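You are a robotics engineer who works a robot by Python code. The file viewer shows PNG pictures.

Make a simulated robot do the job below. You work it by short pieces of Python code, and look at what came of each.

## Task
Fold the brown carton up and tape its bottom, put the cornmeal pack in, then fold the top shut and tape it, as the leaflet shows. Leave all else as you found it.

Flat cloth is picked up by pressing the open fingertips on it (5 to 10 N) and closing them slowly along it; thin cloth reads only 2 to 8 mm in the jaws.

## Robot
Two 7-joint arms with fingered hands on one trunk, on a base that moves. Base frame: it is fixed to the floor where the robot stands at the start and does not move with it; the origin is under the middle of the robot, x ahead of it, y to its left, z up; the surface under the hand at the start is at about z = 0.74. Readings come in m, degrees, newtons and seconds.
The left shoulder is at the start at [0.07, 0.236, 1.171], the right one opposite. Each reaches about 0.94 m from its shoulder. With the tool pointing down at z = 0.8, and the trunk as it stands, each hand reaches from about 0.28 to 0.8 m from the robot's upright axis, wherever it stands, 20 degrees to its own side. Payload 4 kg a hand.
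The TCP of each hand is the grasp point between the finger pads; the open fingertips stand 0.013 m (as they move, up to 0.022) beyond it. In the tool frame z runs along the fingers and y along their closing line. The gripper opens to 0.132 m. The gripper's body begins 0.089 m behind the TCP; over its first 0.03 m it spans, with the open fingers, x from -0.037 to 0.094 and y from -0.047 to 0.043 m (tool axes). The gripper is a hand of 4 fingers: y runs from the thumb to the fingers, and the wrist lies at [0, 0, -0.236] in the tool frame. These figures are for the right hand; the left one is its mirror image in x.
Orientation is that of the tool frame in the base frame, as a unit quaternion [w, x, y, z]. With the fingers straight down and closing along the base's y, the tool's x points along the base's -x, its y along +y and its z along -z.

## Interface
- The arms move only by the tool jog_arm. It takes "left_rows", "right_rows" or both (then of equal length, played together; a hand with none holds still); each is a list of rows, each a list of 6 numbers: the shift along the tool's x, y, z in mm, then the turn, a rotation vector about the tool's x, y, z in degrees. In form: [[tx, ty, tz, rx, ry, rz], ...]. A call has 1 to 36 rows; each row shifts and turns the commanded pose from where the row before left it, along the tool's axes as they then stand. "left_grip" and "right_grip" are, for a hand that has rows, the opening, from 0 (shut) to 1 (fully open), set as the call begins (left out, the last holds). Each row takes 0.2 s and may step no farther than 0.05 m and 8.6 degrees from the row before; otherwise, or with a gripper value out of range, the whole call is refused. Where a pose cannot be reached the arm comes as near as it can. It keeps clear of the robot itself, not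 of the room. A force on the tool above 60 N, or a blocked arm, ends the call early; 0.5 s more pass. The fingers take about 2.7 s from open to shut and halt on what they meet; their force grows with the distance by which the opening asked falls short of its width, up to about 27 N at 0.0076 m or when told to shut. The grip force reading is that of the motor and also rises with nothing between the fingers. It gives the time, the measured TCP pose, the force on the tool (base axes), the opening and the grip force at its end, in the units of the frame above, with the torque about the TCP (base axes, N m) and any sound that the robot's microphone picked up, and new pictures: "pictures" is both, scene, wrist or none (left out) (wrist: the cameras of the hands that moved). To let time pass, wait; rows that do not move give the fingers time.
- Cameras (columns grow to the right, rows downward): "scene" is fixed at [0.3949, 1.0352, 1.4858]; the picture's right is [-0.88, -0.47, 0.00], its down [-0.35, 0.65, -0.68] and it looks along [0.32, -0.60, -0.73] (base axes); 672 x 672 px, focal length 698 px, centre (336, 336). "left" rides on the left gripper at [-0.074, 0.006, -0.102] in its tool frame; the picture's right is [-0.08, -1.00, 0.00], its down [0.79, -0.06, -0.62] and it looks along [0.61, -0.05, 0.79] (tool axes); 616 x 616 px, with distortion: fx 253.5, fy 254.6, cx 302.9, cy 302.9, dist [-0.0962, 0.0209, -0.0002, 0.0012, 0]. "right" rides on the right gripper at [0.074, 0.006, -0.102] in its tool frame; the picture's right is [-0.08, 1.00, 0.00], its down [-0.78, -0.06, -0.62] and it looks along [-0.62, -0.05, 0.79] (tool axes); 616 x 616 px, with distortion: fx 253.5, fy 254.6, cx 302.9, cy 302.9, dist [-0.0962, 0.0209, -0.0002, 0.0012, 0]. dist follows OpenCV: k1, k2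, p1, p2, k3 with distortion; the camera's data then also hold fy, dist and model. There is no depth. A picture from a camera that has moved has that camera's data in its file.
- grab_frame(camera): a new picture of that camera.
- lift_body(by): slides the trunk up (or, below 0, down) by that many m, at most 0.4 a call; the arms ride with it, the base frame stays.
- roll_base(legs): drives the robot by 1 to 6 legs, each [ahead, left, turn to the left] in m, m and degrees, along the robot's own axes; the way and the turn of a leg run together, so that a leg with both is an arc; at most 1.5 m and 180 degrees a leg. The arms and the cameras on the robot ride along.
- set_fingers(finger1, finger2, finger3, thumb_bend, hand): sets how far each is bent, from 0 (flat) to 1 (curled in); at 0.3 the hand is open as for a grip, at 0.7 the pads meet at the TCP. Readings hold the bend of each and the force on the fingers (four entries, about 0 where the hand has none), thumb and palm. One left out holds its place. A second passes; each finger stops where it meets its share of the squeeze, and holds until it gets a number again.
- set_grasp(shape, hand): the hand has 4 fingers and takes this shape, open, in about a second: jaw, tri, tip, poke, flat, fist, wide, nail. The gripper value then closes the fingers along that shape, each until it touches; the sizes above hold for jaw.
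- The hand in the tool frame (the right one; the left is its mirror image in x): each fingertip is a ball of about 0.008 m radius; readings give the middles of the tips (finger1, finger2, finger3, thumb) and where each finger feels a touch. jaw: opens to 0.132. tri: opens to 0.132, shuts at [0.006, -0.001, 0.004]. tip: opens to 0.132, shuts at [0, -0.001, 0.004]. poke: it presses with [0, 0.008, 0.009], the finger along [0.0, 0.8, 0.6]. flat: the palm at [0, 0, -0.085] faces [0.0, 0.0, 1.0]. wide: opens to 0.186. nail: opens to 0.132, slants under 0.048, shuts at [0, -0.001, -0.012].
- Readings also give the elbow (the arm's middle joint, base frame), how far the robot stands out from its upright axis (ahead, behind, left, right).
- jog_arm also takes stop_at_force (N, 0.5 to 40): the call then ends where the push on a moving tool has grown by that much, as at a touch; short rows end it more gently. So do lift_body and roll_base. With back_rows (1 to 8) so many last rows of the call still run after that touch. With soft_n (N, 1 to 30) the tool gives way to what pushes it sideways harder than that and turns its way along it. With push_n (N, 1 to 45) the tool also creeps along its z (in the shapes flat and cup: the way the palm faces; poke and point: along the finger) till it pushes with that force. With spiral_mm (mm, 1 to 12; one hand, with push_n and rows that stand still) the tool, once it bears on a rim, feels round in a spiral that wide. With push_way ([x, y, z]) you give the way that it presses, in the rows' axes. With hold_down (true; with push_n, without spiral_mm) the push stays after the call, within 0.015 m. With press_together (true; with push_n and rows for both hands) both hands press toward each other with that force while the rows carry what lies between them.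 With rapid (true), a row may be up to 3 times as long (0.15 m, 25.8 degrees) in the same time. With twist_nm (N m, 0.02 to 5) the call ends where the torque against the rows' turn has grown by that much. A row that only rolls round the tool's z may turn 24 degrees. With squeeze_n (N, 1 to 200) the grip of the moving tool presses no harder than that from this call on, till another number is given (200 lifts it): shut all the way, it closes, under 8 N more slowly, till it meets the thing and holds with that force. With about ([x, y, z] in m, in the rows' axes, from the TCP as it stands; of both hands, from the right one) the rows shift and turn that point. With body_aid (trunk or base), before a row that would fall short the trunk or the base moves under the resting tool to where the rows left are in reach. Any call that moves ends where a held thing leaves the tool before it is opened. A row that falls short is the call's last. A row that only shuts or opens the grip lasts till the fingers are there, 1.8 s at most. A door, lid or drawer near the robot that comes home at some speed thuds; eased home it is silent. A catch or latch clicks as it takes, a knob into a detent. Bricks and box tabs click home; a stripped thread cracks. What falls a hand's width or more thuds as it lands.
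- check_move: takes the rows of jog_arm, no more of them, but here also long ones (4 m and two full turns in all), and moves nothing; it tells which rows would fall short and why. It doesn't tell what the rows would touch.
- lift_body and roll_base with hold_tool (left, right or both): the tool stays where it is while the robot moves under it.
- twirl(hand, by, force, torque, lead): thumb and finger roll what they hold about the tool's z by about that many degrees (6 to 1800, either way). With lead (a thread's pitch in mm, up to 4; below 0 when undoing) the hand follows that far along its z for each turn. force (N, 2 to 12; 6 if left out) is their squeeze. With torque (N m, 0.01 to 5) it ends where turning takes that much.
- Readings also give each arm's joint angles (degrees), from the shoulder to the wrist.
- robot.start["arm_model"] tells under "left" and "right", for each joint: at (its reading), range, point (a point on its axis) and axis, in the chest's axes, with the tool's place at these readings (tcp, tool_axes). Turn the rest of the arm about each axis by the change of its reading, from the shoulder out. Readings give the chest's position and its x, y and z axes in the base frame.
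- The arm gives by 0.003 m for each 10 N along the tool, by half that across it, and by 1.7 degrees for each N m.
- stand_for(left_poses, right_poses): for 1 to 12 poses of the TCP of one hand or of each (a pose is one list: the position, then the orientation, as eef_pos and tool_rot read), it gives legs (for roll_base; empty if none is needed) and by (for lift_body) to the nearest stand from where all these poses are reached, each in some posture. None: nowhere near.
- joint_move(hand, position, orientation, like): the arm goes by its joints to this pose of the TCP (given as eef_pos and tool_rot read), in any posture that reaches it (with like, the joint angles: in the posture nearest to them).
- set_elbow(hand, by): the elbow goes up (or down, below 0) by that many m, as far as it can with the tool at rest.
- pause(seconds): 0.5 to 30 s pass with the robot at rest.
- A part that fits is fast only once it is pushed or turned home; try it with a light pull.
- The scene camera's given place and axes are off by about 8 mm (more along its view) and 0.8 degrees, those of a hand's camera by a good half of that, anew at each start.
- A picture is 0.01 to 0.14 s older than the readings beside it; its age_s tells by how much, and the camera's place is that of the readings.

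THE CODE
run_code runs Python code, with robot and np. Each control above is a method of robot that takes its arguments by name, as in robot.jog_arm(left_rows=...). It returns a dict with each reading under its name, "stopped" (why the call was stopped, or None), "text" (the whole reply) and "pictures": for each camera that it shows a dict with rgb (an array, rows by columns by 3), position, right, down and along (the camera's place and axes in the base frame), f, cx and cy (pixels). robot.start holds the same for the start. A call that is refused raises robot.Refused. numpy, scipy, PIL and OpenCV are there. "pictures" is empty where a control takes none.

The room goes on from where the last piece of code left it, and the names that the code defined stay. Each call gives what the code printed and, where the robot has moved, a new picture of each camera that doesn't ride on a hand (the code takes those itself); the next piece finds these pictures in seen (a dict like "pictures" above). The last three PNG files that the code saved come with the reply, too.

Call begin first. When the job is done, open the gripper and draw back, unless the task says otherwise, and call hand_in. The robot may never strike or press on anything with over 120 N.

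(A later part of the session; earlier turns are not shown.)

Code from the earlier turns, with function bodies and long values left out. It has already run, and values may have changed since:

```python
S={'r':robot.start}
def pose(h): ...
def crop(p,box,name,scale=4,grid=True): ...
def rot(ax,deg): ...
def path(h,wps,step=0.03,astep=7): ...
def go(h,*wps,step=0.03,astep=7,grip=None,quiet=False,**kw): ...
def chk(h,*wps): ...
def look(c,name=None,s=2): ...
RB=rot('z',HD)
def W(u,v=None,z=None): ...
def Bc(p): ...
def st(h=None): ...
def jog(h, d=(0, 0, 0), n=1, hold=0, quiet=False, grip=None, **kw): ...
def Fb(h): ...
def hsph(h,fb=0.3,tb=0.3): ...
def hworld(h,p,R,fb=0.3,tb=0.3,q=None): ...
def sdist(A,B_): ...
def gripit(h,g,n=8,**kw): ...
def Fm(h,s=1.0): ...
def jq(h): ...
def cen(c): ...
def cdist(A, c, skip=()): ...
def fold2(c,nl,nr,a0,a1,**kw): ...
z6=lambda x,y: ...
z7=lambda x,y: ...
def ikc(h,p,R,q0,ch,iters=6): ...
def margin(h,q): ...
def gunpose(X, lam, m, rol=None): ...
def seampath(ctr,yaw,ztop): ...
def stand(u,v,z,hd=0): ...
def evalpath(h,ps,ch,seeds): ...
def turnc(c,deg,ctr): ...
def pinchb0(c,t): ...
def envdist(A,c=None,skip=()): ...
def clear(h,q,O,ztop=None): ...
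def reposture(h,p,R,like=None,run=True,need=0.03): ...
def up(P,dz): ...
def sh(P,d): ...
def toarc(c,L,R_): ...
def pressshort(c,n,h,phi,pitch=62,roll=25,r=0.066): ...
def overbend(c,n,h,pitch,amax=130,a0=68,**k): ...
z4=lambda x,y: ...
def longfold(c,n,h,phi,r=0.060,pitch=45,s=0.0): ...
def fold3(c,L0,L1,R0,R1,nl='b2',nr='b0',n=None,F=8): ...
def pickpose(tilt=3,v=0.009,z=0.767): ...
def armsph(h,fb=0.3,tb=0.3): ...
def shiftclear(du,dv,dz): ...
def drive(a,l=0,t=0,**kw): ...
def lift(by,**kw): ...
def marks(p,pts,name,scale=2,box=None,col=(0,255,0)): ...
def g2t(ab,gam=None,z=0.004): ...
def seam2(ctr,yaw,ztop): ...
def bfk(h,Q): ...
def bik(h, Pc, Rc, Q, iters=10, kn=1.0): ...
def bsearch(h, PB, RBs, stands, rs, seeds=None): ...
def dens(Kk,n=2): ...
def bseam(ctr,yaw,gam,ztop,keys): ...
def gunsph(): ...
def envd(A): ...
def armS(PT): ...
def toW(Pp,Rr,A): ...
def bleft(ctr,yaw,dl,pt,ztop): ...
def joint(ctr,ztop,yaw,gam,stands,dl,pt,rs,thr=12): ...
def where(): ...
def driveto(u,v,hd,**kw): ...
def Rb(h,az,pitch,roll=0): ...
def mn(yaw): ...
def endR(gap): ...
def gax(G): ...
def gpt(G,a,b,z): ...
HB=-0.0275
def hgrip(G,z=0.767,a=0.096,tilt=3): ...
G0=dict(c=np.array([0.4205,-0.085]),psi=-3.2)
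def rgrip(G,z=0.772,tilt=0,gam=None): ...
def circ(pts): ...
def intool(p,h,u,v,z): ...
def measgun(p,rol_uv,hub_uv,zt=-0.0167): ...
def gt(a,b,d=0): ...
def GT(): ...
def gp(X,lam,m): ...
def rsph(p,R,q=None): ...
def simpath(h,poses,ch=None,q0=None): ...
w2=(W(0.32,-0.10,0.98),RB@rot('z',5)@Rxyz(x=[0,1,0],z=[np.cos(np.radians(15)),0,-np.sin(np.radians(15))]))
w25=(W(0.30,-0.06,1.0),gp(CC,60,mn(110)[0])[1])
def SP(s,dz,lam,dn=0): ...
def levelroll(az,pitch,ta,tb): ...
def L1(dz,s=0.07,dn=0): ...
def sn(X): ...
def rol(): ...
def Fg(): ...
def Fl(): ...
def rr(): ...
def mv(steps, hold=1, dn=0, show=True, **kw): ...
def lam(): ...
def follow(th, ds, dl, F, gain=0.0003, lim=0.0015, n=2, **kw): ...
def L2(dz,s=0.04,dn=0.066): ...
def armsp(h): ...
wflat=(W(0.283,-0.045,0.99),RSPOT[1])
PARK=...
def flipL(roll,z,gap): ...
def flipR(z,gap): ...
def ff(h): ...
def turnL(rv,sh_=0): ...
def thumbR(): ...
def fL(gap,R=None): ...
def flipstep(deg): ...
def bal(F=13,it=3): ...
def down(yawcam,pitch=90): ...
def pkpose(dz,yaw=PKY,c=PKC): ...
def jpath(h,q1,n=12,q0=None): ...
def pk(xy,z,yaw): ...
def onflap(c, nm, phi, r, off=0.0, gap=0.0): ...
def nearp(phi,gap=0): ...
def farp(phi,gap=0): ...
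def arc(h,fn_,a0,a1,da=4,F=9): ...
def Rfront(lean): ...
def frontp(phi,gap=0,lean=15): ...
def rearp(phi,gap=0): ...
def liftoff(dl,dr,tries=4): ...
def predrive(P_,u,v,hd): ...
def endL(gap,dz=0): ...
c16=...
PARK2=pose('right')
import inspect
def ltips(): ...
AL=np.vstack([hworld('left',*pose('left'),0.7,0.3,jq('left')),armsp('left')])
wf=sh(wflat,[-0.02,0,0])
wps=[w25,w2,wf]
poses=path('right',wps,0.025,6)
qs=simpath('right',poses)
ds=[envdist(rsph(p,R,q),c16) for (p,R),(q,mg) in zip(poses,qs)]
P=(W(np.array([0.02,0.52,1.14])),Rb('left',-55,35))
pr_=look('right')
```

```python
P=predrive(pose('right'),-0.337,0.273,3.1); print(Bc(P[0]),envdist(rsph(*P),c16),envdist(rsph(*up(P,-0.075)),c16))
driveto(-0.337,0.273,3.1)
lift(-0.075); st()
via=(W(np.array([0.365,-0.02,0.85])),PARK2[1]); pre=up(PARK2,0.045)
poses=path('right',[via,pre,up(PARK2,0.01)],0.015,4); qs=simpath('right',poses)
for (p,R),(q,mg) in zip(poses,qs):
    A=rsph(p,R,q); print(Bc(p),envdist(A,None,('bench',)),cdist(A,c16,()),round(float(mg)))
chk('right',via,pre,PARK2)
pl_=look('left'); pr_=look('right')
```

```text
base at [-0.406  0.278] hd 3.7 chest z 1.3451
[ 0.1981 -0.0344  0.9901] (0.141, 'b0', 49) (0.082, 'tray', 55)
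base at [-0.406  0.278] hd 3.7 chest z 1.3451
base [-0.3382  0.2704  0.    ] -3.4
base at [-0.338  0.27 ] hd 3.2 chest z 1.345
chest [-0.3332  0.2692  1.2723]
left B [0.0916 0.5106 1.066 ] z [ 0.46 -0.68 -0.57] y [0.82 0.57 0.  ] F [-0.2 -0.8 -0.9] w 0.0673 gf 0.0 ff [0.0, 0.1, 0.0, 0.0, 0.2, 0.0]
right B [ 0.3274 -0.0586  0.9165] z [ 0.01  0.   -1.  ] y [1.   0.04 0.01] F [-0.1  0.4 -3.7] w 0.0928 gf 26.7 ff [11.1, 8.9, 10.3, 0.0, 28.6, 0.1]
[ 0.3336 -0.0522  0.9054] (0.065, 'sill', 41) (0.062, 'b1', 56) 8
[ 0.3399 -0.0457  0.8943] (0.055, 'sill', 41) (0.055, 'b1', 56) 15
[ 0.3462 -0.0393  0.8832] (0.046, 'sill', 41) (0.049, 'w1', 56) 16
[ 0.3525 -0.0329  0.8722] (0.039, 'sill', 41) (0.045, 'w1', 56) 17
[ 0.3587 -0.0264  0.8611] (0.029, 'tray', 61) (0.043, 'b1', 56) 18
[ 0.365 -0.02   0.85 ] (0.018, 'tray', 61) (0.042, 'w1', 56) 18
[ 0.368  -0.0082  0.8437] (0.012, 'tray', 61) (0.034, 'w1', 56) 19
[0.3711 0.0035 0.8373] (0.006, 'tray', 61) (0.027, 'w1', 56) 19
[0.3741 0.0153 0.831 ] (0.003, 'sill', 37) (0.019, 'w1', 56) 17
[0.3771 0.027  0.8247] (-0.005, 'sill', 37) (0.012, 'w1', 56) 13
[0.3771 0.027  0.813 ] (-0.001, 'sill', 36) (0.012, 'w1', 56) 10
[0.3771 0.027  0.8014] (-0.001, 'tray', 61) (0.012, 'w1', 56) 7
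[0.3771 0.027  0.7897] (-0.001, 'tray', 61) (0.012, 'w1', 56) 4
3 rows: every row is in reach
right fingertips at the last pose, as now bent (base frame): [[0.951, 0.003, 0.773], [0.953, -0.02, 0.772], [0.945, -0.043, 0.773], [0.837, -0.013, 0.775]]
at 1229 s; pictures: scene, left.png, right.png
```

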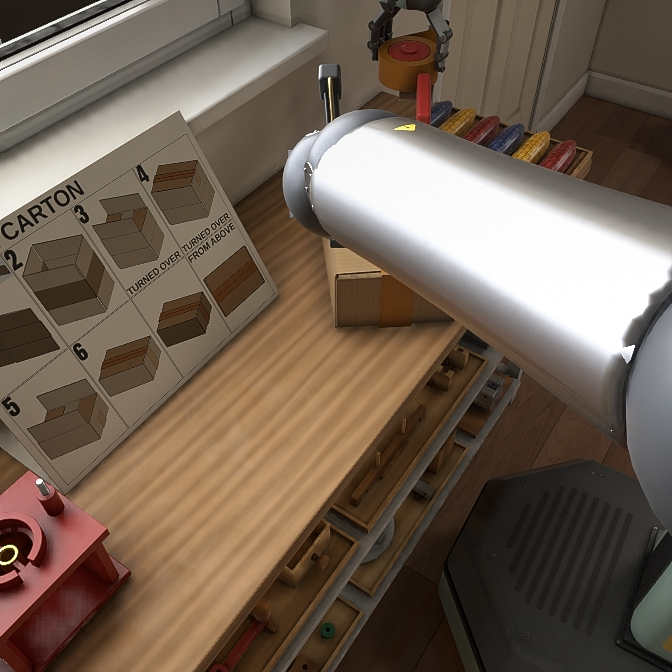

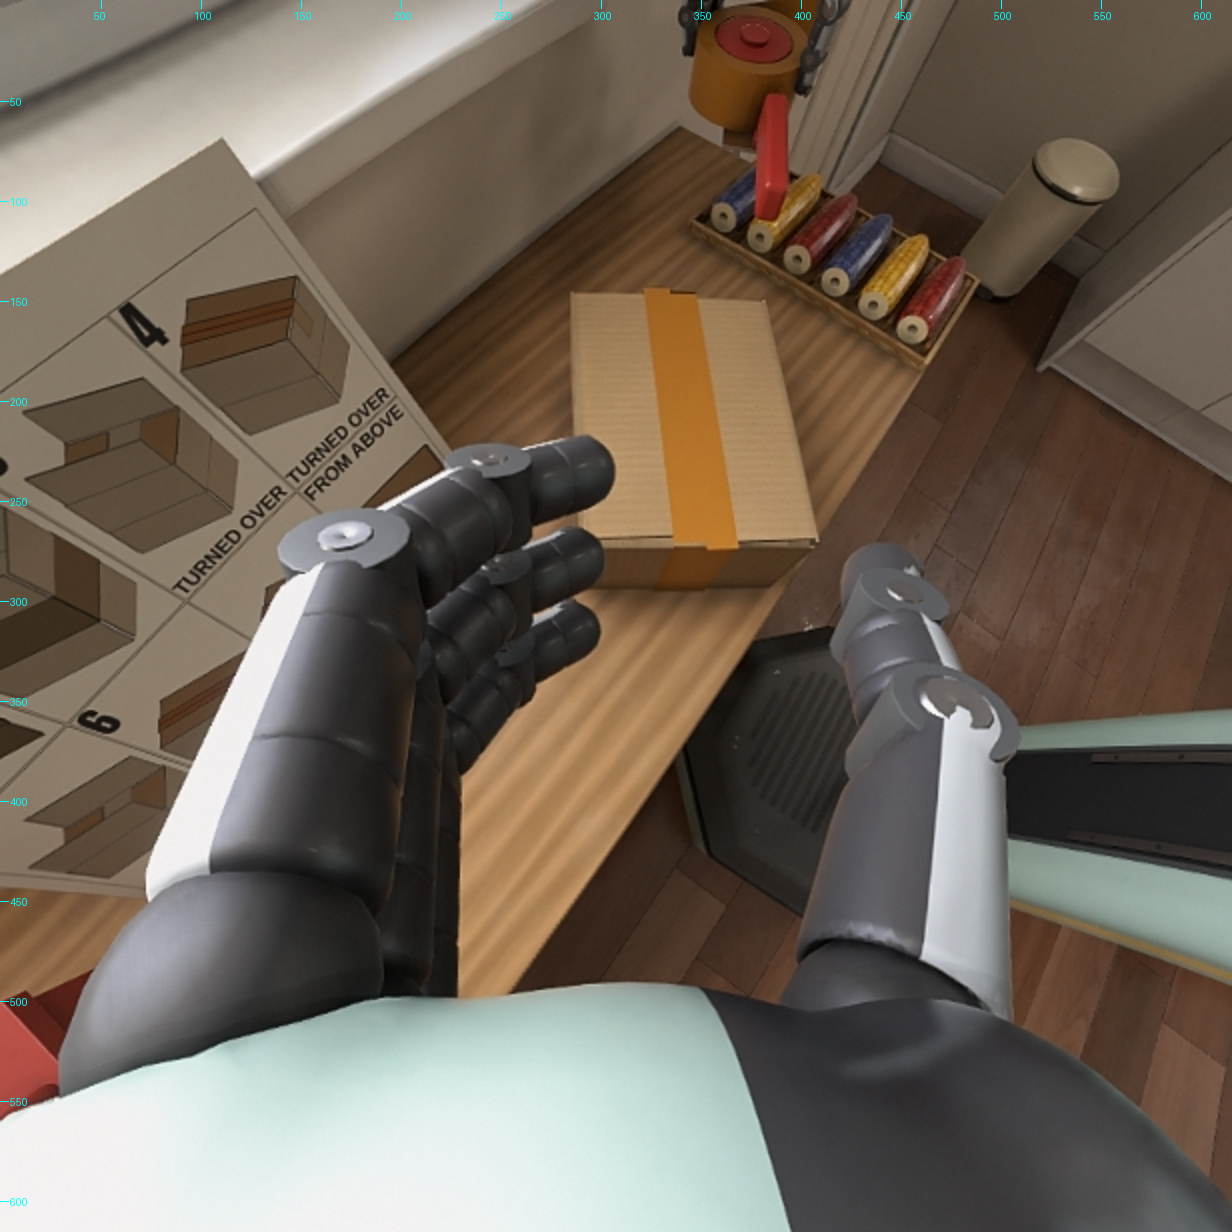

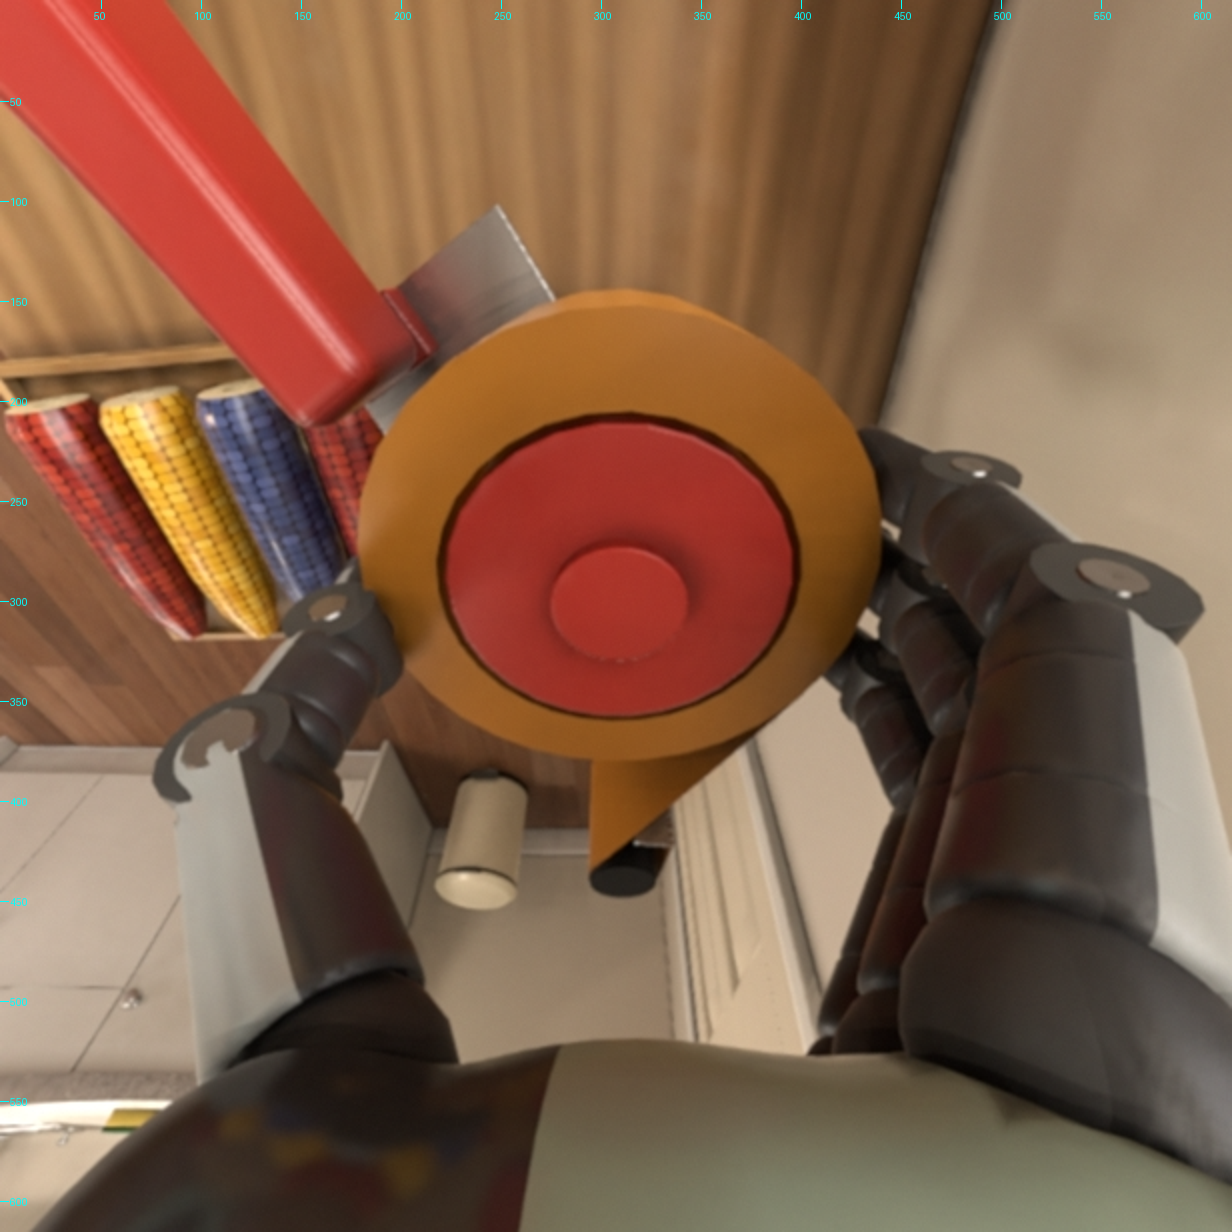

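```python
A=hsph('right',0.41,0.4); print(A[33:44].round(3))
def evalpath(wps):
    poses=path('right',wps,0.008,4); qs=simpath('right',poses); out=[]
    for (p,R),(q,mg) in zip(poses,qs):
        H=hworld('right',p,R,0.41,0.4,q); X=Bc(p)
        sill=envdist(H,None,('bench','tray','wall')); tr=envdist(H,None,('bench','sill'))
        rollgap=np.linalg.norm(X[:2]-np.minimum(X[:2],[0.345,-0.024]))-0.05
        out.append((X.round(3),sill,tr,'roll-tray',round(rollgap,3),'under',round(X[2]-0.043,3),cdist(rsph(p,R,q),c16,())[0]))
    return out
Rk=PARK2[1]
wps=[(W(np.array([0.36,-0.02,0.86])),Rk),(W(np.array([0.368,0.012,0.84])),Rk),(W(np.array([0.372,0.026,0.81])),Rk),(W(np.array([0.375,0.027,0.792])),Rk)]
for o in evalpath(wps)[7:]: print(*o)
```

```text
[[ 0.    -0.06  -0.045  0.01 ]
 [ 0.    -0.052 -0.059  0.011]
 [ 0.    -0.045 -0.073  0.011]
 [ 0.     0.    -0.128  0.046]
 [ 0.015  0.02  -0.11   0.026]
 [-0.015  0.02  -0.11   0.026]
 [ 0.     0.    -0.18   0.04 ]
 [ 0.     0.    -0.236  0.047]
 [ 0.08   0.006 -0.108  0.022]
 [ 0.055  0.004 -0.12   0.014]
 [-0.05   0.    -0.155  0.024]]
[ 0.353 -0.028  0.871] (0.038, 'sill', 41) (0.048, 'wall', 21) roll-tray -0.042 under 0.828 0.042
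[ 0.357 -0.024  0.866] (0.035, 'sill', 41) (0.044, 'wall', 21) roll-tray -0.038 under 0.823 0.04
[ 0.36 -0.02  0.86] (0.032, 'sill', 41) (0.041, 'wall', 21) roll-tray -0.034 under 0.817 0.038
[ 0.362 -0.014  0.856] (0.03, 'sill', 41) (0.039, 'wall', 21) roll-tray -0.03 under 0.813 0.034
[ 0.363 -0.007  0.852] (0.027, 'sill', 37) (0.038, 'wall', 21) roll-tray -0.025 under 0.809 0.03
[ 0.365 -0.001  0.848] (0.021, 'sill', 37) (0.036, 'wall', 21) roll-tray -0.019 under 0.805 0.026
[0.366 0.006 0.844] (0.015, 'sill', 37) (0.035, 'wall', 21) roll-tray -0.013 under 0.801 0.022
[0.368 0.012 0.84 ] (0.01, 'sill', 37) (0.033, 'wall', 21) roll-tray -0.007 under 0.797 0.018
[0.369 0.015 0.834] (0.007, 'sill', 37) (0.032, 'wall', 21) roll-tray -0.004 under 0.791 0.017
[0.37  0.018 0.828] (0.005, 'sill', 37) (0.031, 'wall', 21) roll-tray -0.002 under 0.785 0.015
[0.37  0.02  0.822] (0.004, 'sill', 37) (0.031, 'wall', 21) roll-tray 0.001 under 0.779 0.013
[0.371 0.023 0.816] (0.005, 'sill', 37) (0.03, 'wall', 21) roll-tray 0.004 under 0.773 0.011
[0.372 0.026 0.81 ] (0.003, 'sill', 36) (0.029, 'wall', 21) roll-tray 0.007 under 0.767 0.01
[0.373 0.026 0.804] (0.003, 'sill', 36) (0.028, 'wall', 21) roll-tray 0.008 under 0.761 0.01
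[0.374 0.027 0.798] (0.003, 'sill', 36) (0.027, 'wall', 21) roll-tray 0.008 under 0.755 0.01
[0.375 0.027 0.792] (0.004, 'sill', 36) (0.026, 'wall', 21) roll-tray 0.009 under 0.749 0.011
at 1229 s; pictures: none, as the robot has not moved
```

```python
def tl(d): return rot(RB@np.array([0,1.,0]),-d)@Rk
print((RB.T@tl(4)[:,2]).round(3))
wps=[(W(np.array([0.36,-0.02,0.865])),tl(2)),(W(np.array([0.371,0.015,0.843])),tl(4)),(W(np.array([0.375,0.027,0.815])),tl(4)),(W(np.array([0.376,0.027,0.800])),tl(2.5))]
for o in evalpath(wps)[8::2]: print(*o)
go('right',*wps,step=0.008,astep=2,stop_at_force=4)
print(Fm('right',0.6),jq('right'))
pl_=look('left'); pr_=look('right'); crop(pl_,(270,40,430,200),'lc.png',6)
```

```text
[ 0.064 -0.    -0.998]
[ 0.357 -0.024  0.87 ] (0.038, 'sill', 41) (0.045, 'wall', 21) roll-tray -0.038 under 0.827 0.04
[ 0.362 -0.014  0.861] (0.033, 'sill', 7) (0.04, 'wall', 21) roll-tray -0.031 under 0.818 0.035
[ 0.365 -0.003  0.854] (0.023, 'sill', 8) (0.036, 'wall', 21) roll-tray -0.02 under 0.811 0.029
[0.369 0.009 0.847] (0.016, 'sill', 8) (0.033, 'wall', 21) roll-tray -0.009 under 0.804 0.022
[0.372 0.018 0.836] (0.01, 'sill', 37) (0.03, 'wall', 21) roll-tray -0.0 under 0.793 0.017
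[0.374 0.024 0.822] (0.006, 'sill', 37) (0.028, 'wall', 21) roll-tray 0.006 under 0.779 0.013
[0.375 0.027 0.807] (0.007, 'sill', 36) (0.026, 'wall', 21) roll-tray 0.009 under 0.764 0.012
right B [0.3755 0.0262 0.8   ] z [ 0.04  0.   -1.  ] y [1.   0.06 0.04] F [ 0.7 -0.3 -4.6] w 0.0928 gf 26.9 ff [11.1, 8.9, 10.4, 0.1, 28.5, 0.0]
[-0.4  0.1 -3.1] [  80.5   13.1 -114.4   26.8  -66.3   18.   110. ]
at 1237 s; pictures: scene, left.png, right.png, lc.png
```

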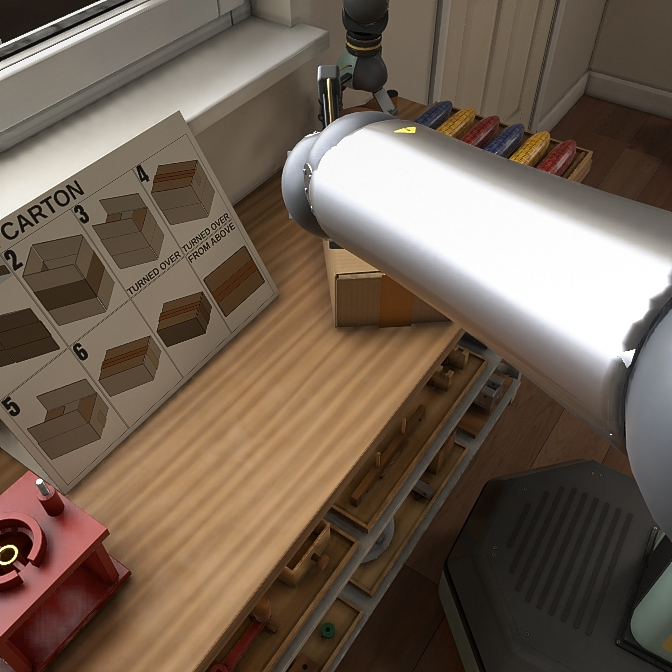

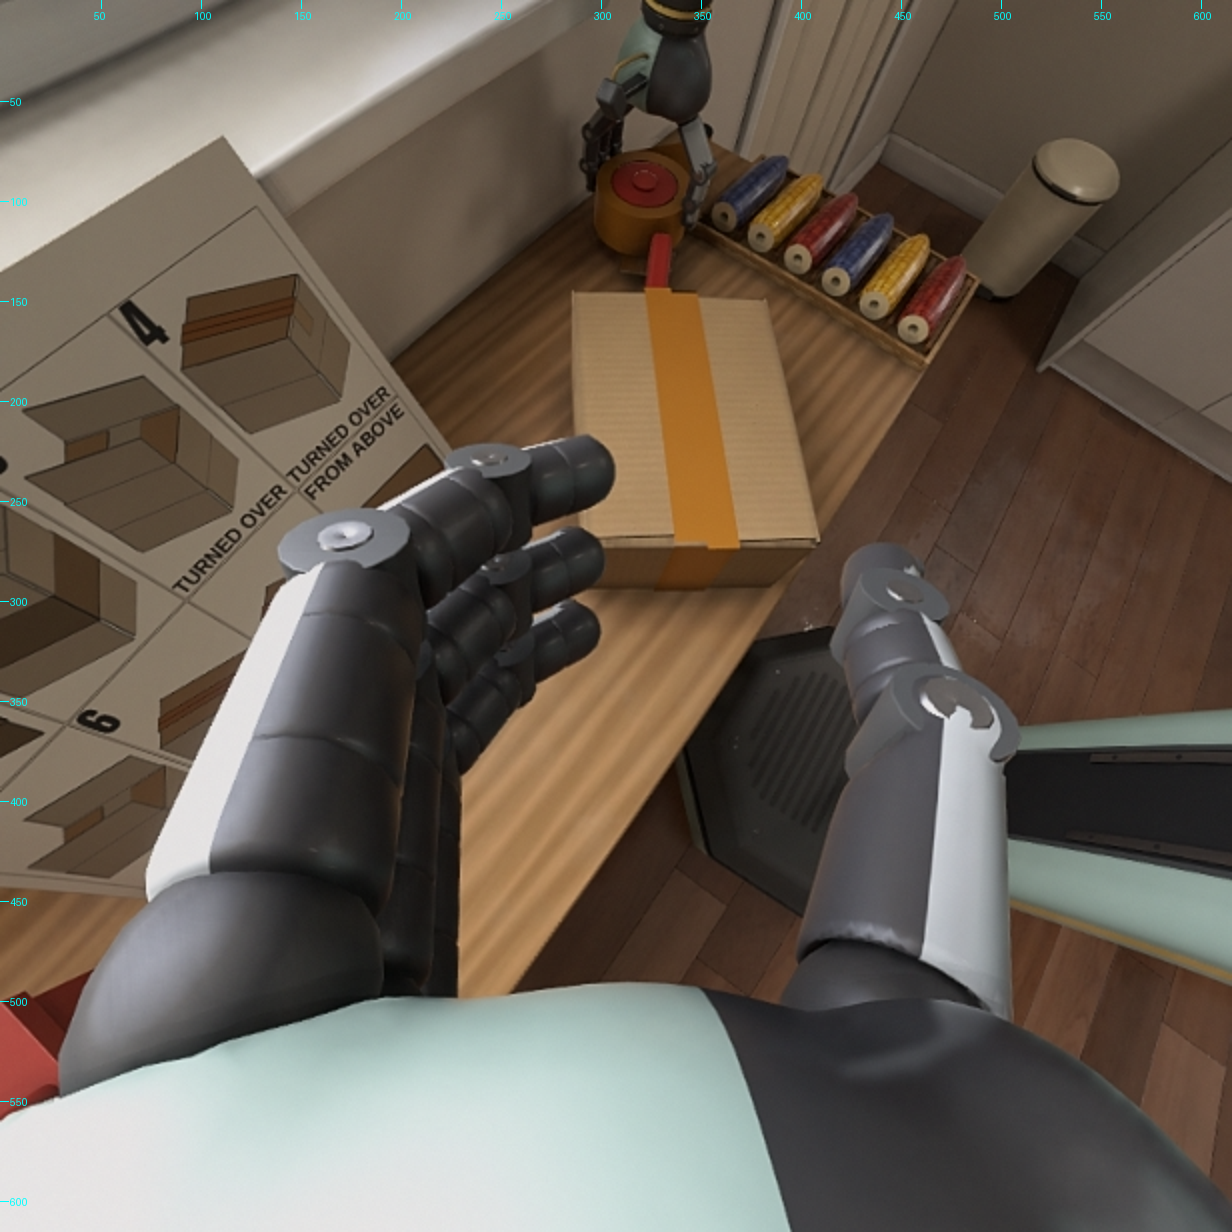

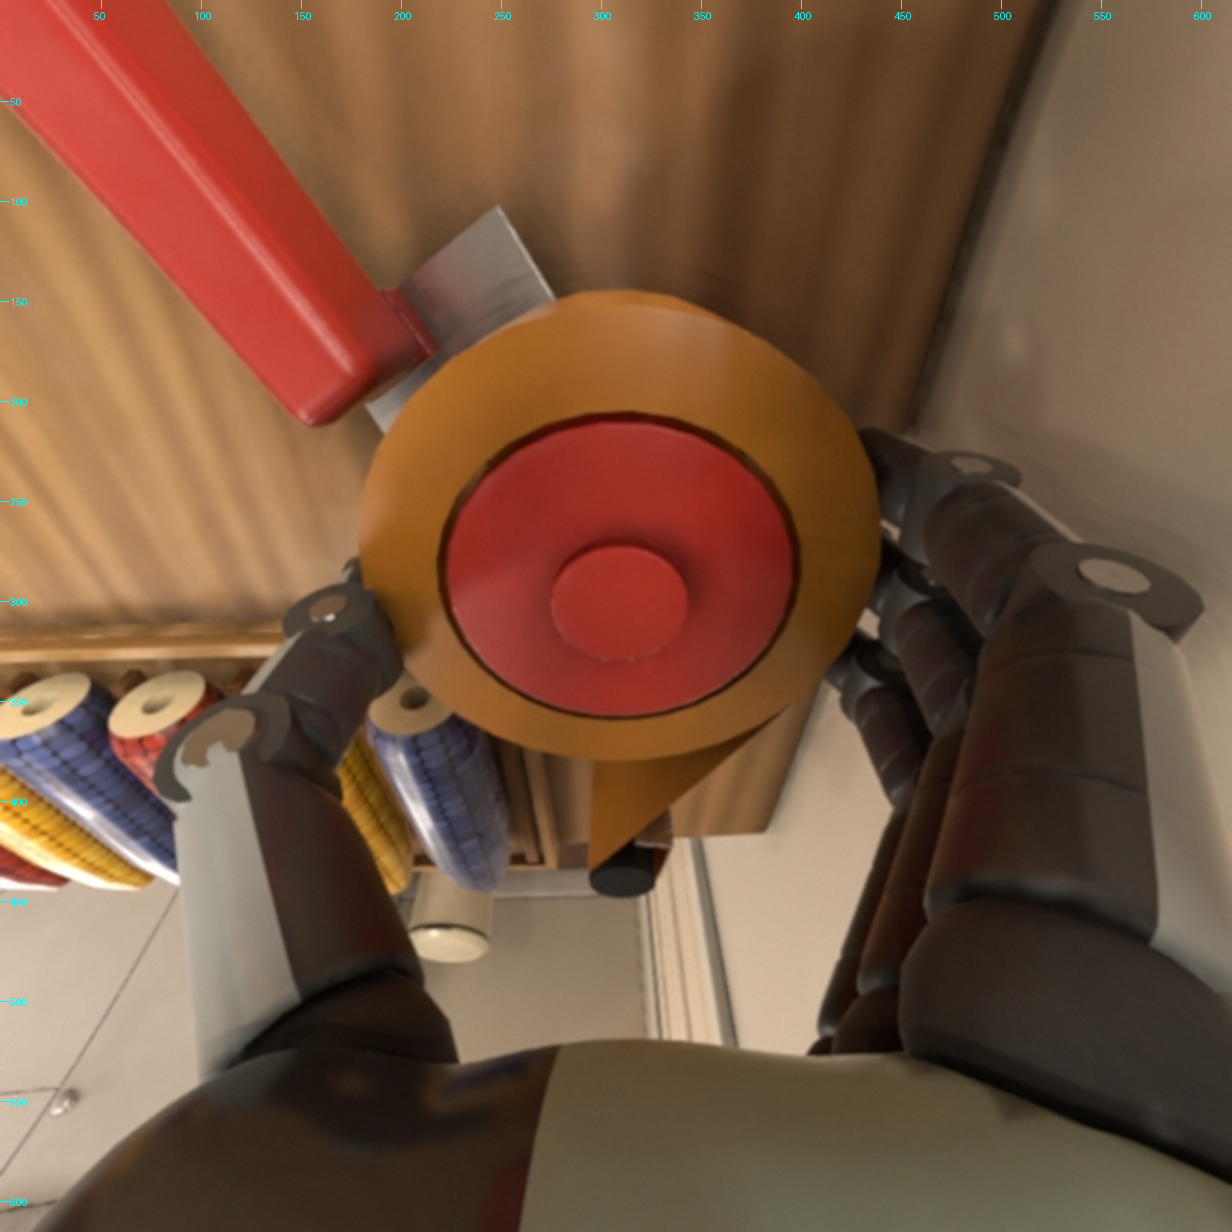

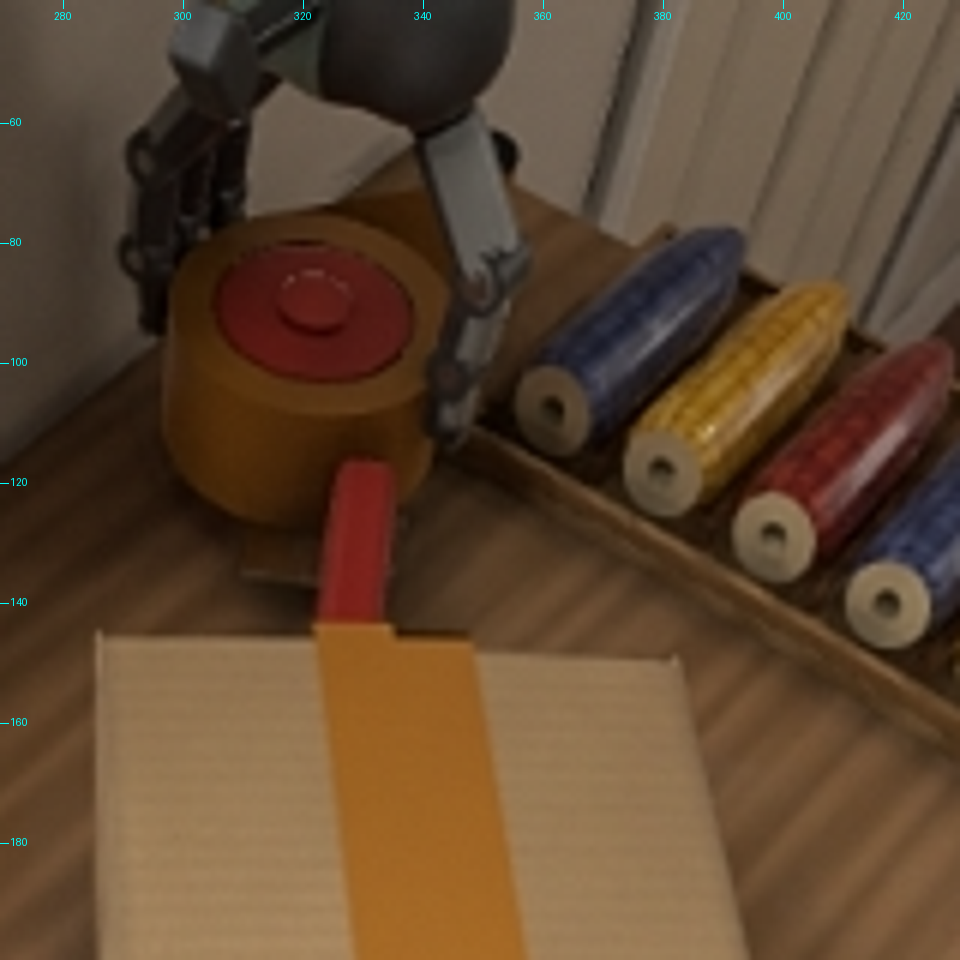

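```python
go('right',(W(np.array([0.3765,0.027,0.789])),tl(0.3)),step=0.004,astep=1,stop_at_force=4)
for i in range(9):
    f=Fb('right'); print(Bc(pose('right')[0]),f.round(1))
    if f[2]>-0.3: break
    jog('right',(0,0,-0.0015),n=1,hold=2,quiet=True)
print(Fm('right',0.6), (RB.T@S['r']['right_torque']).round(2))
```

```text
right B [0.3778 0.0279 0.788 ] z [ 0.   -0.01 -1.  ] y [1.   0.05 0.  ] F [-0.1  0.5 -4.2] w 0.0928 gf 26.6 ff [11.1, 9.0, 10.4, 0.0, 28.4, 0.0]
[0.3778 0.0279 0.788 ] [-0.1  0.5 -4.2]
[0.3771 0.0268 0.7867] [-0.   0.1 -4.5]
[0.3781 0.0277 0.7853] [-0.2  0.1 -3.2]
[0.3766 0.0266 0.7843] [ 0.7  0.2 -2. ]
[0.3771 0.0282 0.7842] [ 0.4 -1.5 -1.7]
[0.3766 0.0271 0.7836] [ 0.8 -0.4  1.5]
[ 0.2 -0.5  1.4] [ 0.21 -0.02  0.  ]
at 1242 s; pictures: scene
```

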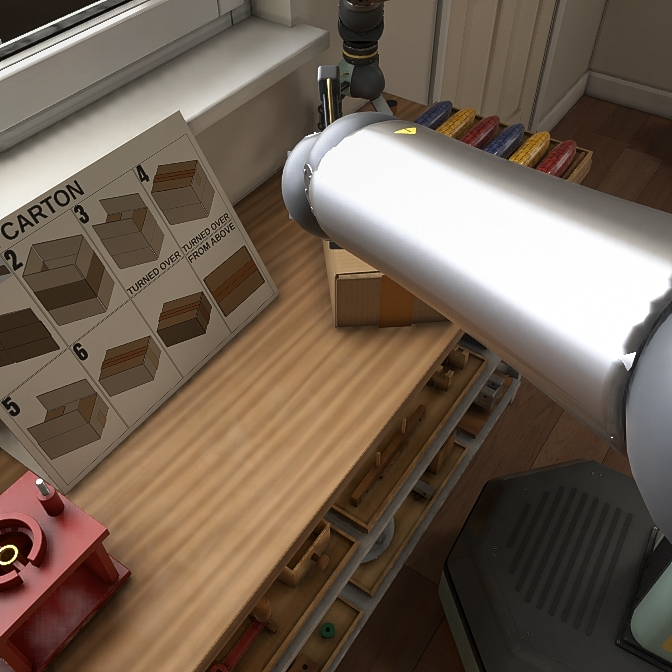

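```python
gripit('right',0.92,n=8)
print(S['r']['right_bend'],S['r']['right_fingertips'])
p0=Bc(pose('right')[0])
wps=[(W(np.array([0.376,0.025,0.821])),tl(4)),(W(np.array([0.335,-0.005,0.86])),tl(4)),(W(np.array([0.30,0.0,0.90])),tl(2))]
poses=path('right',wps,0.008,4); qs=simpath('right',poses)
for (p,R),(q,mg) in list(zip(poses,qs))[::2]:
    H=hworld('right',p,R,0.33,0.33,q); print(Bc(p),envdist(H,c16,('bench',)))
pr_=look('right')
```

```text
right B [0.3766 0.0273 0.784 ] z [-0.  0. -1.] y [ 1.    0.05 -0.  ] F [-0.1  0.9  0.5] w 0.1211 gf 0.1 ff [0.0, 0.0, 0.0, 0.0, 0.0, 0.0]
[0.33, 0.33, 0.33, 0.33] [[0.0218, 0.0691, 0.0055], [0.0001, 0.0685, 0.0058], [-0.0231, 0.0693, 0.0047], [-0.0004, -0.07, 0.0029]]
[0.3765 0.0268 0.7914] (0.006, 'sill', 36)
[0.3762 0.0259 0.8062] (0.005, 'sill', 36)
[0.376 0.025 0.821] (0.004, 'sill', 37)
[0.3669 0.0183 0.8297] (0.014, 'sill', 37)
[0.3578 0.0117 0.8383] (0.025, 'sill', 37)
[0.3487 0.005  0.847 ] (0.032, 'sill', 8)
[ 0.3396 -0.0017  0.8557] (0.038, 'sill', 7)
[ 0.33   -0.0043  0.8657] (0.041, 'sill', 6)
[ 0.32   -0.0029  0.8771] (0.043, 'sill', 6)
[ 0.31   -0.0014  0.8886] (0.048, 'sill', 5)
[ 0.3 -0.   0.9] (0.053, 'sill', 4)
at 1246 s; pictures: scene, right.png
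```

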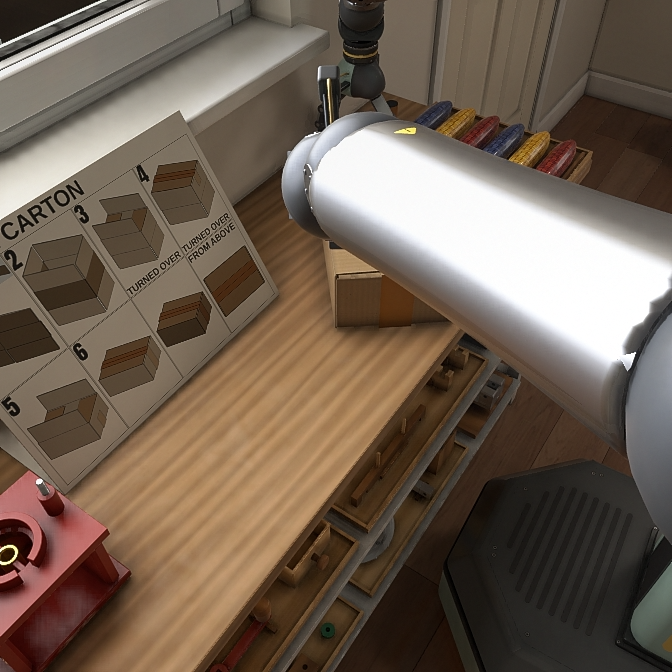

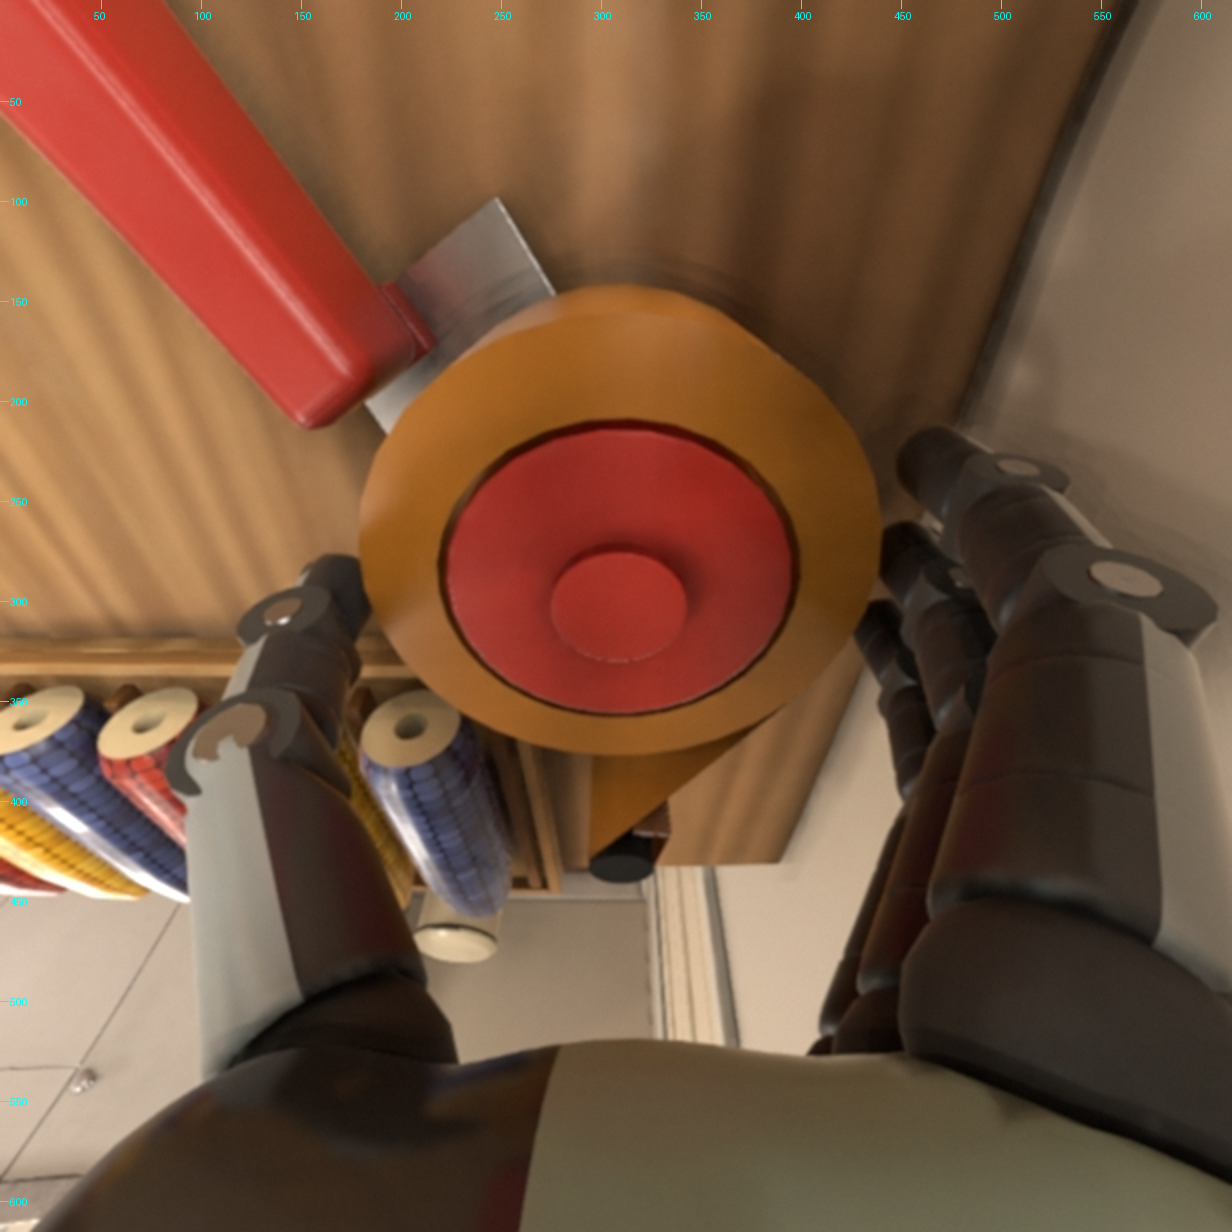

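```python
wps=[(W(np.array([0.376,0.015,0.821])),tl(4)),(W(np.array([0.335,-0.005,0.86])),tl(4)),(W(np.array([0.31,0.04,0.90])),tl(0))]
poses=path('right',wps,0.008,4); qs=simpath('right',poses)
print(min([envdist(hworld('right',p,R,0.33,0.33,q),c16,('bench',)) for (p,R),(q,mg) in zip(poses,qs)],key=lambda t:t[0]))
go('right',*wps,step=0.008,astep=2,stop_at_force=4)
gripit('right',1.0,n=3)
pr_=look('right'); pl_=look('left')
G1=dict(c=np.array([0.376,0.027]),psi=31.)
pts=[gpt(G1,0,0,0.797),gpt(G1,0.06,HB,0.778),gpt(G1,0.096,HB,0.778),gpt(G1,0.185,HB,0.778)]
marks(pr_,pts,'rm.png',2)
```

```text
(0.007, 'sill', 36)
right B [0.3113 0.0407 0.8976] z [-0.01 -0.01 -1.  ] y [ 1.    0.05 -0.01] F [-0.2  0.6  0.8] w 0.1211 gf 0.0 ff [0.0, 0.0, 0.1, 0.1, 0.0, 0.0]
right B [0.3112 0.0404 0.8975] z [-0.01 -0.01 -1.  ] y [ 1.    0.05 -0.01] F [-0.3 -0.2  0.3] w 0.1314 gf 0.1 ff [0.0, 0.1, 0.0, 0.1, 0.0, 0.0]
at 1255 s; pictures: scene, right.png, left.png, rm.png
```

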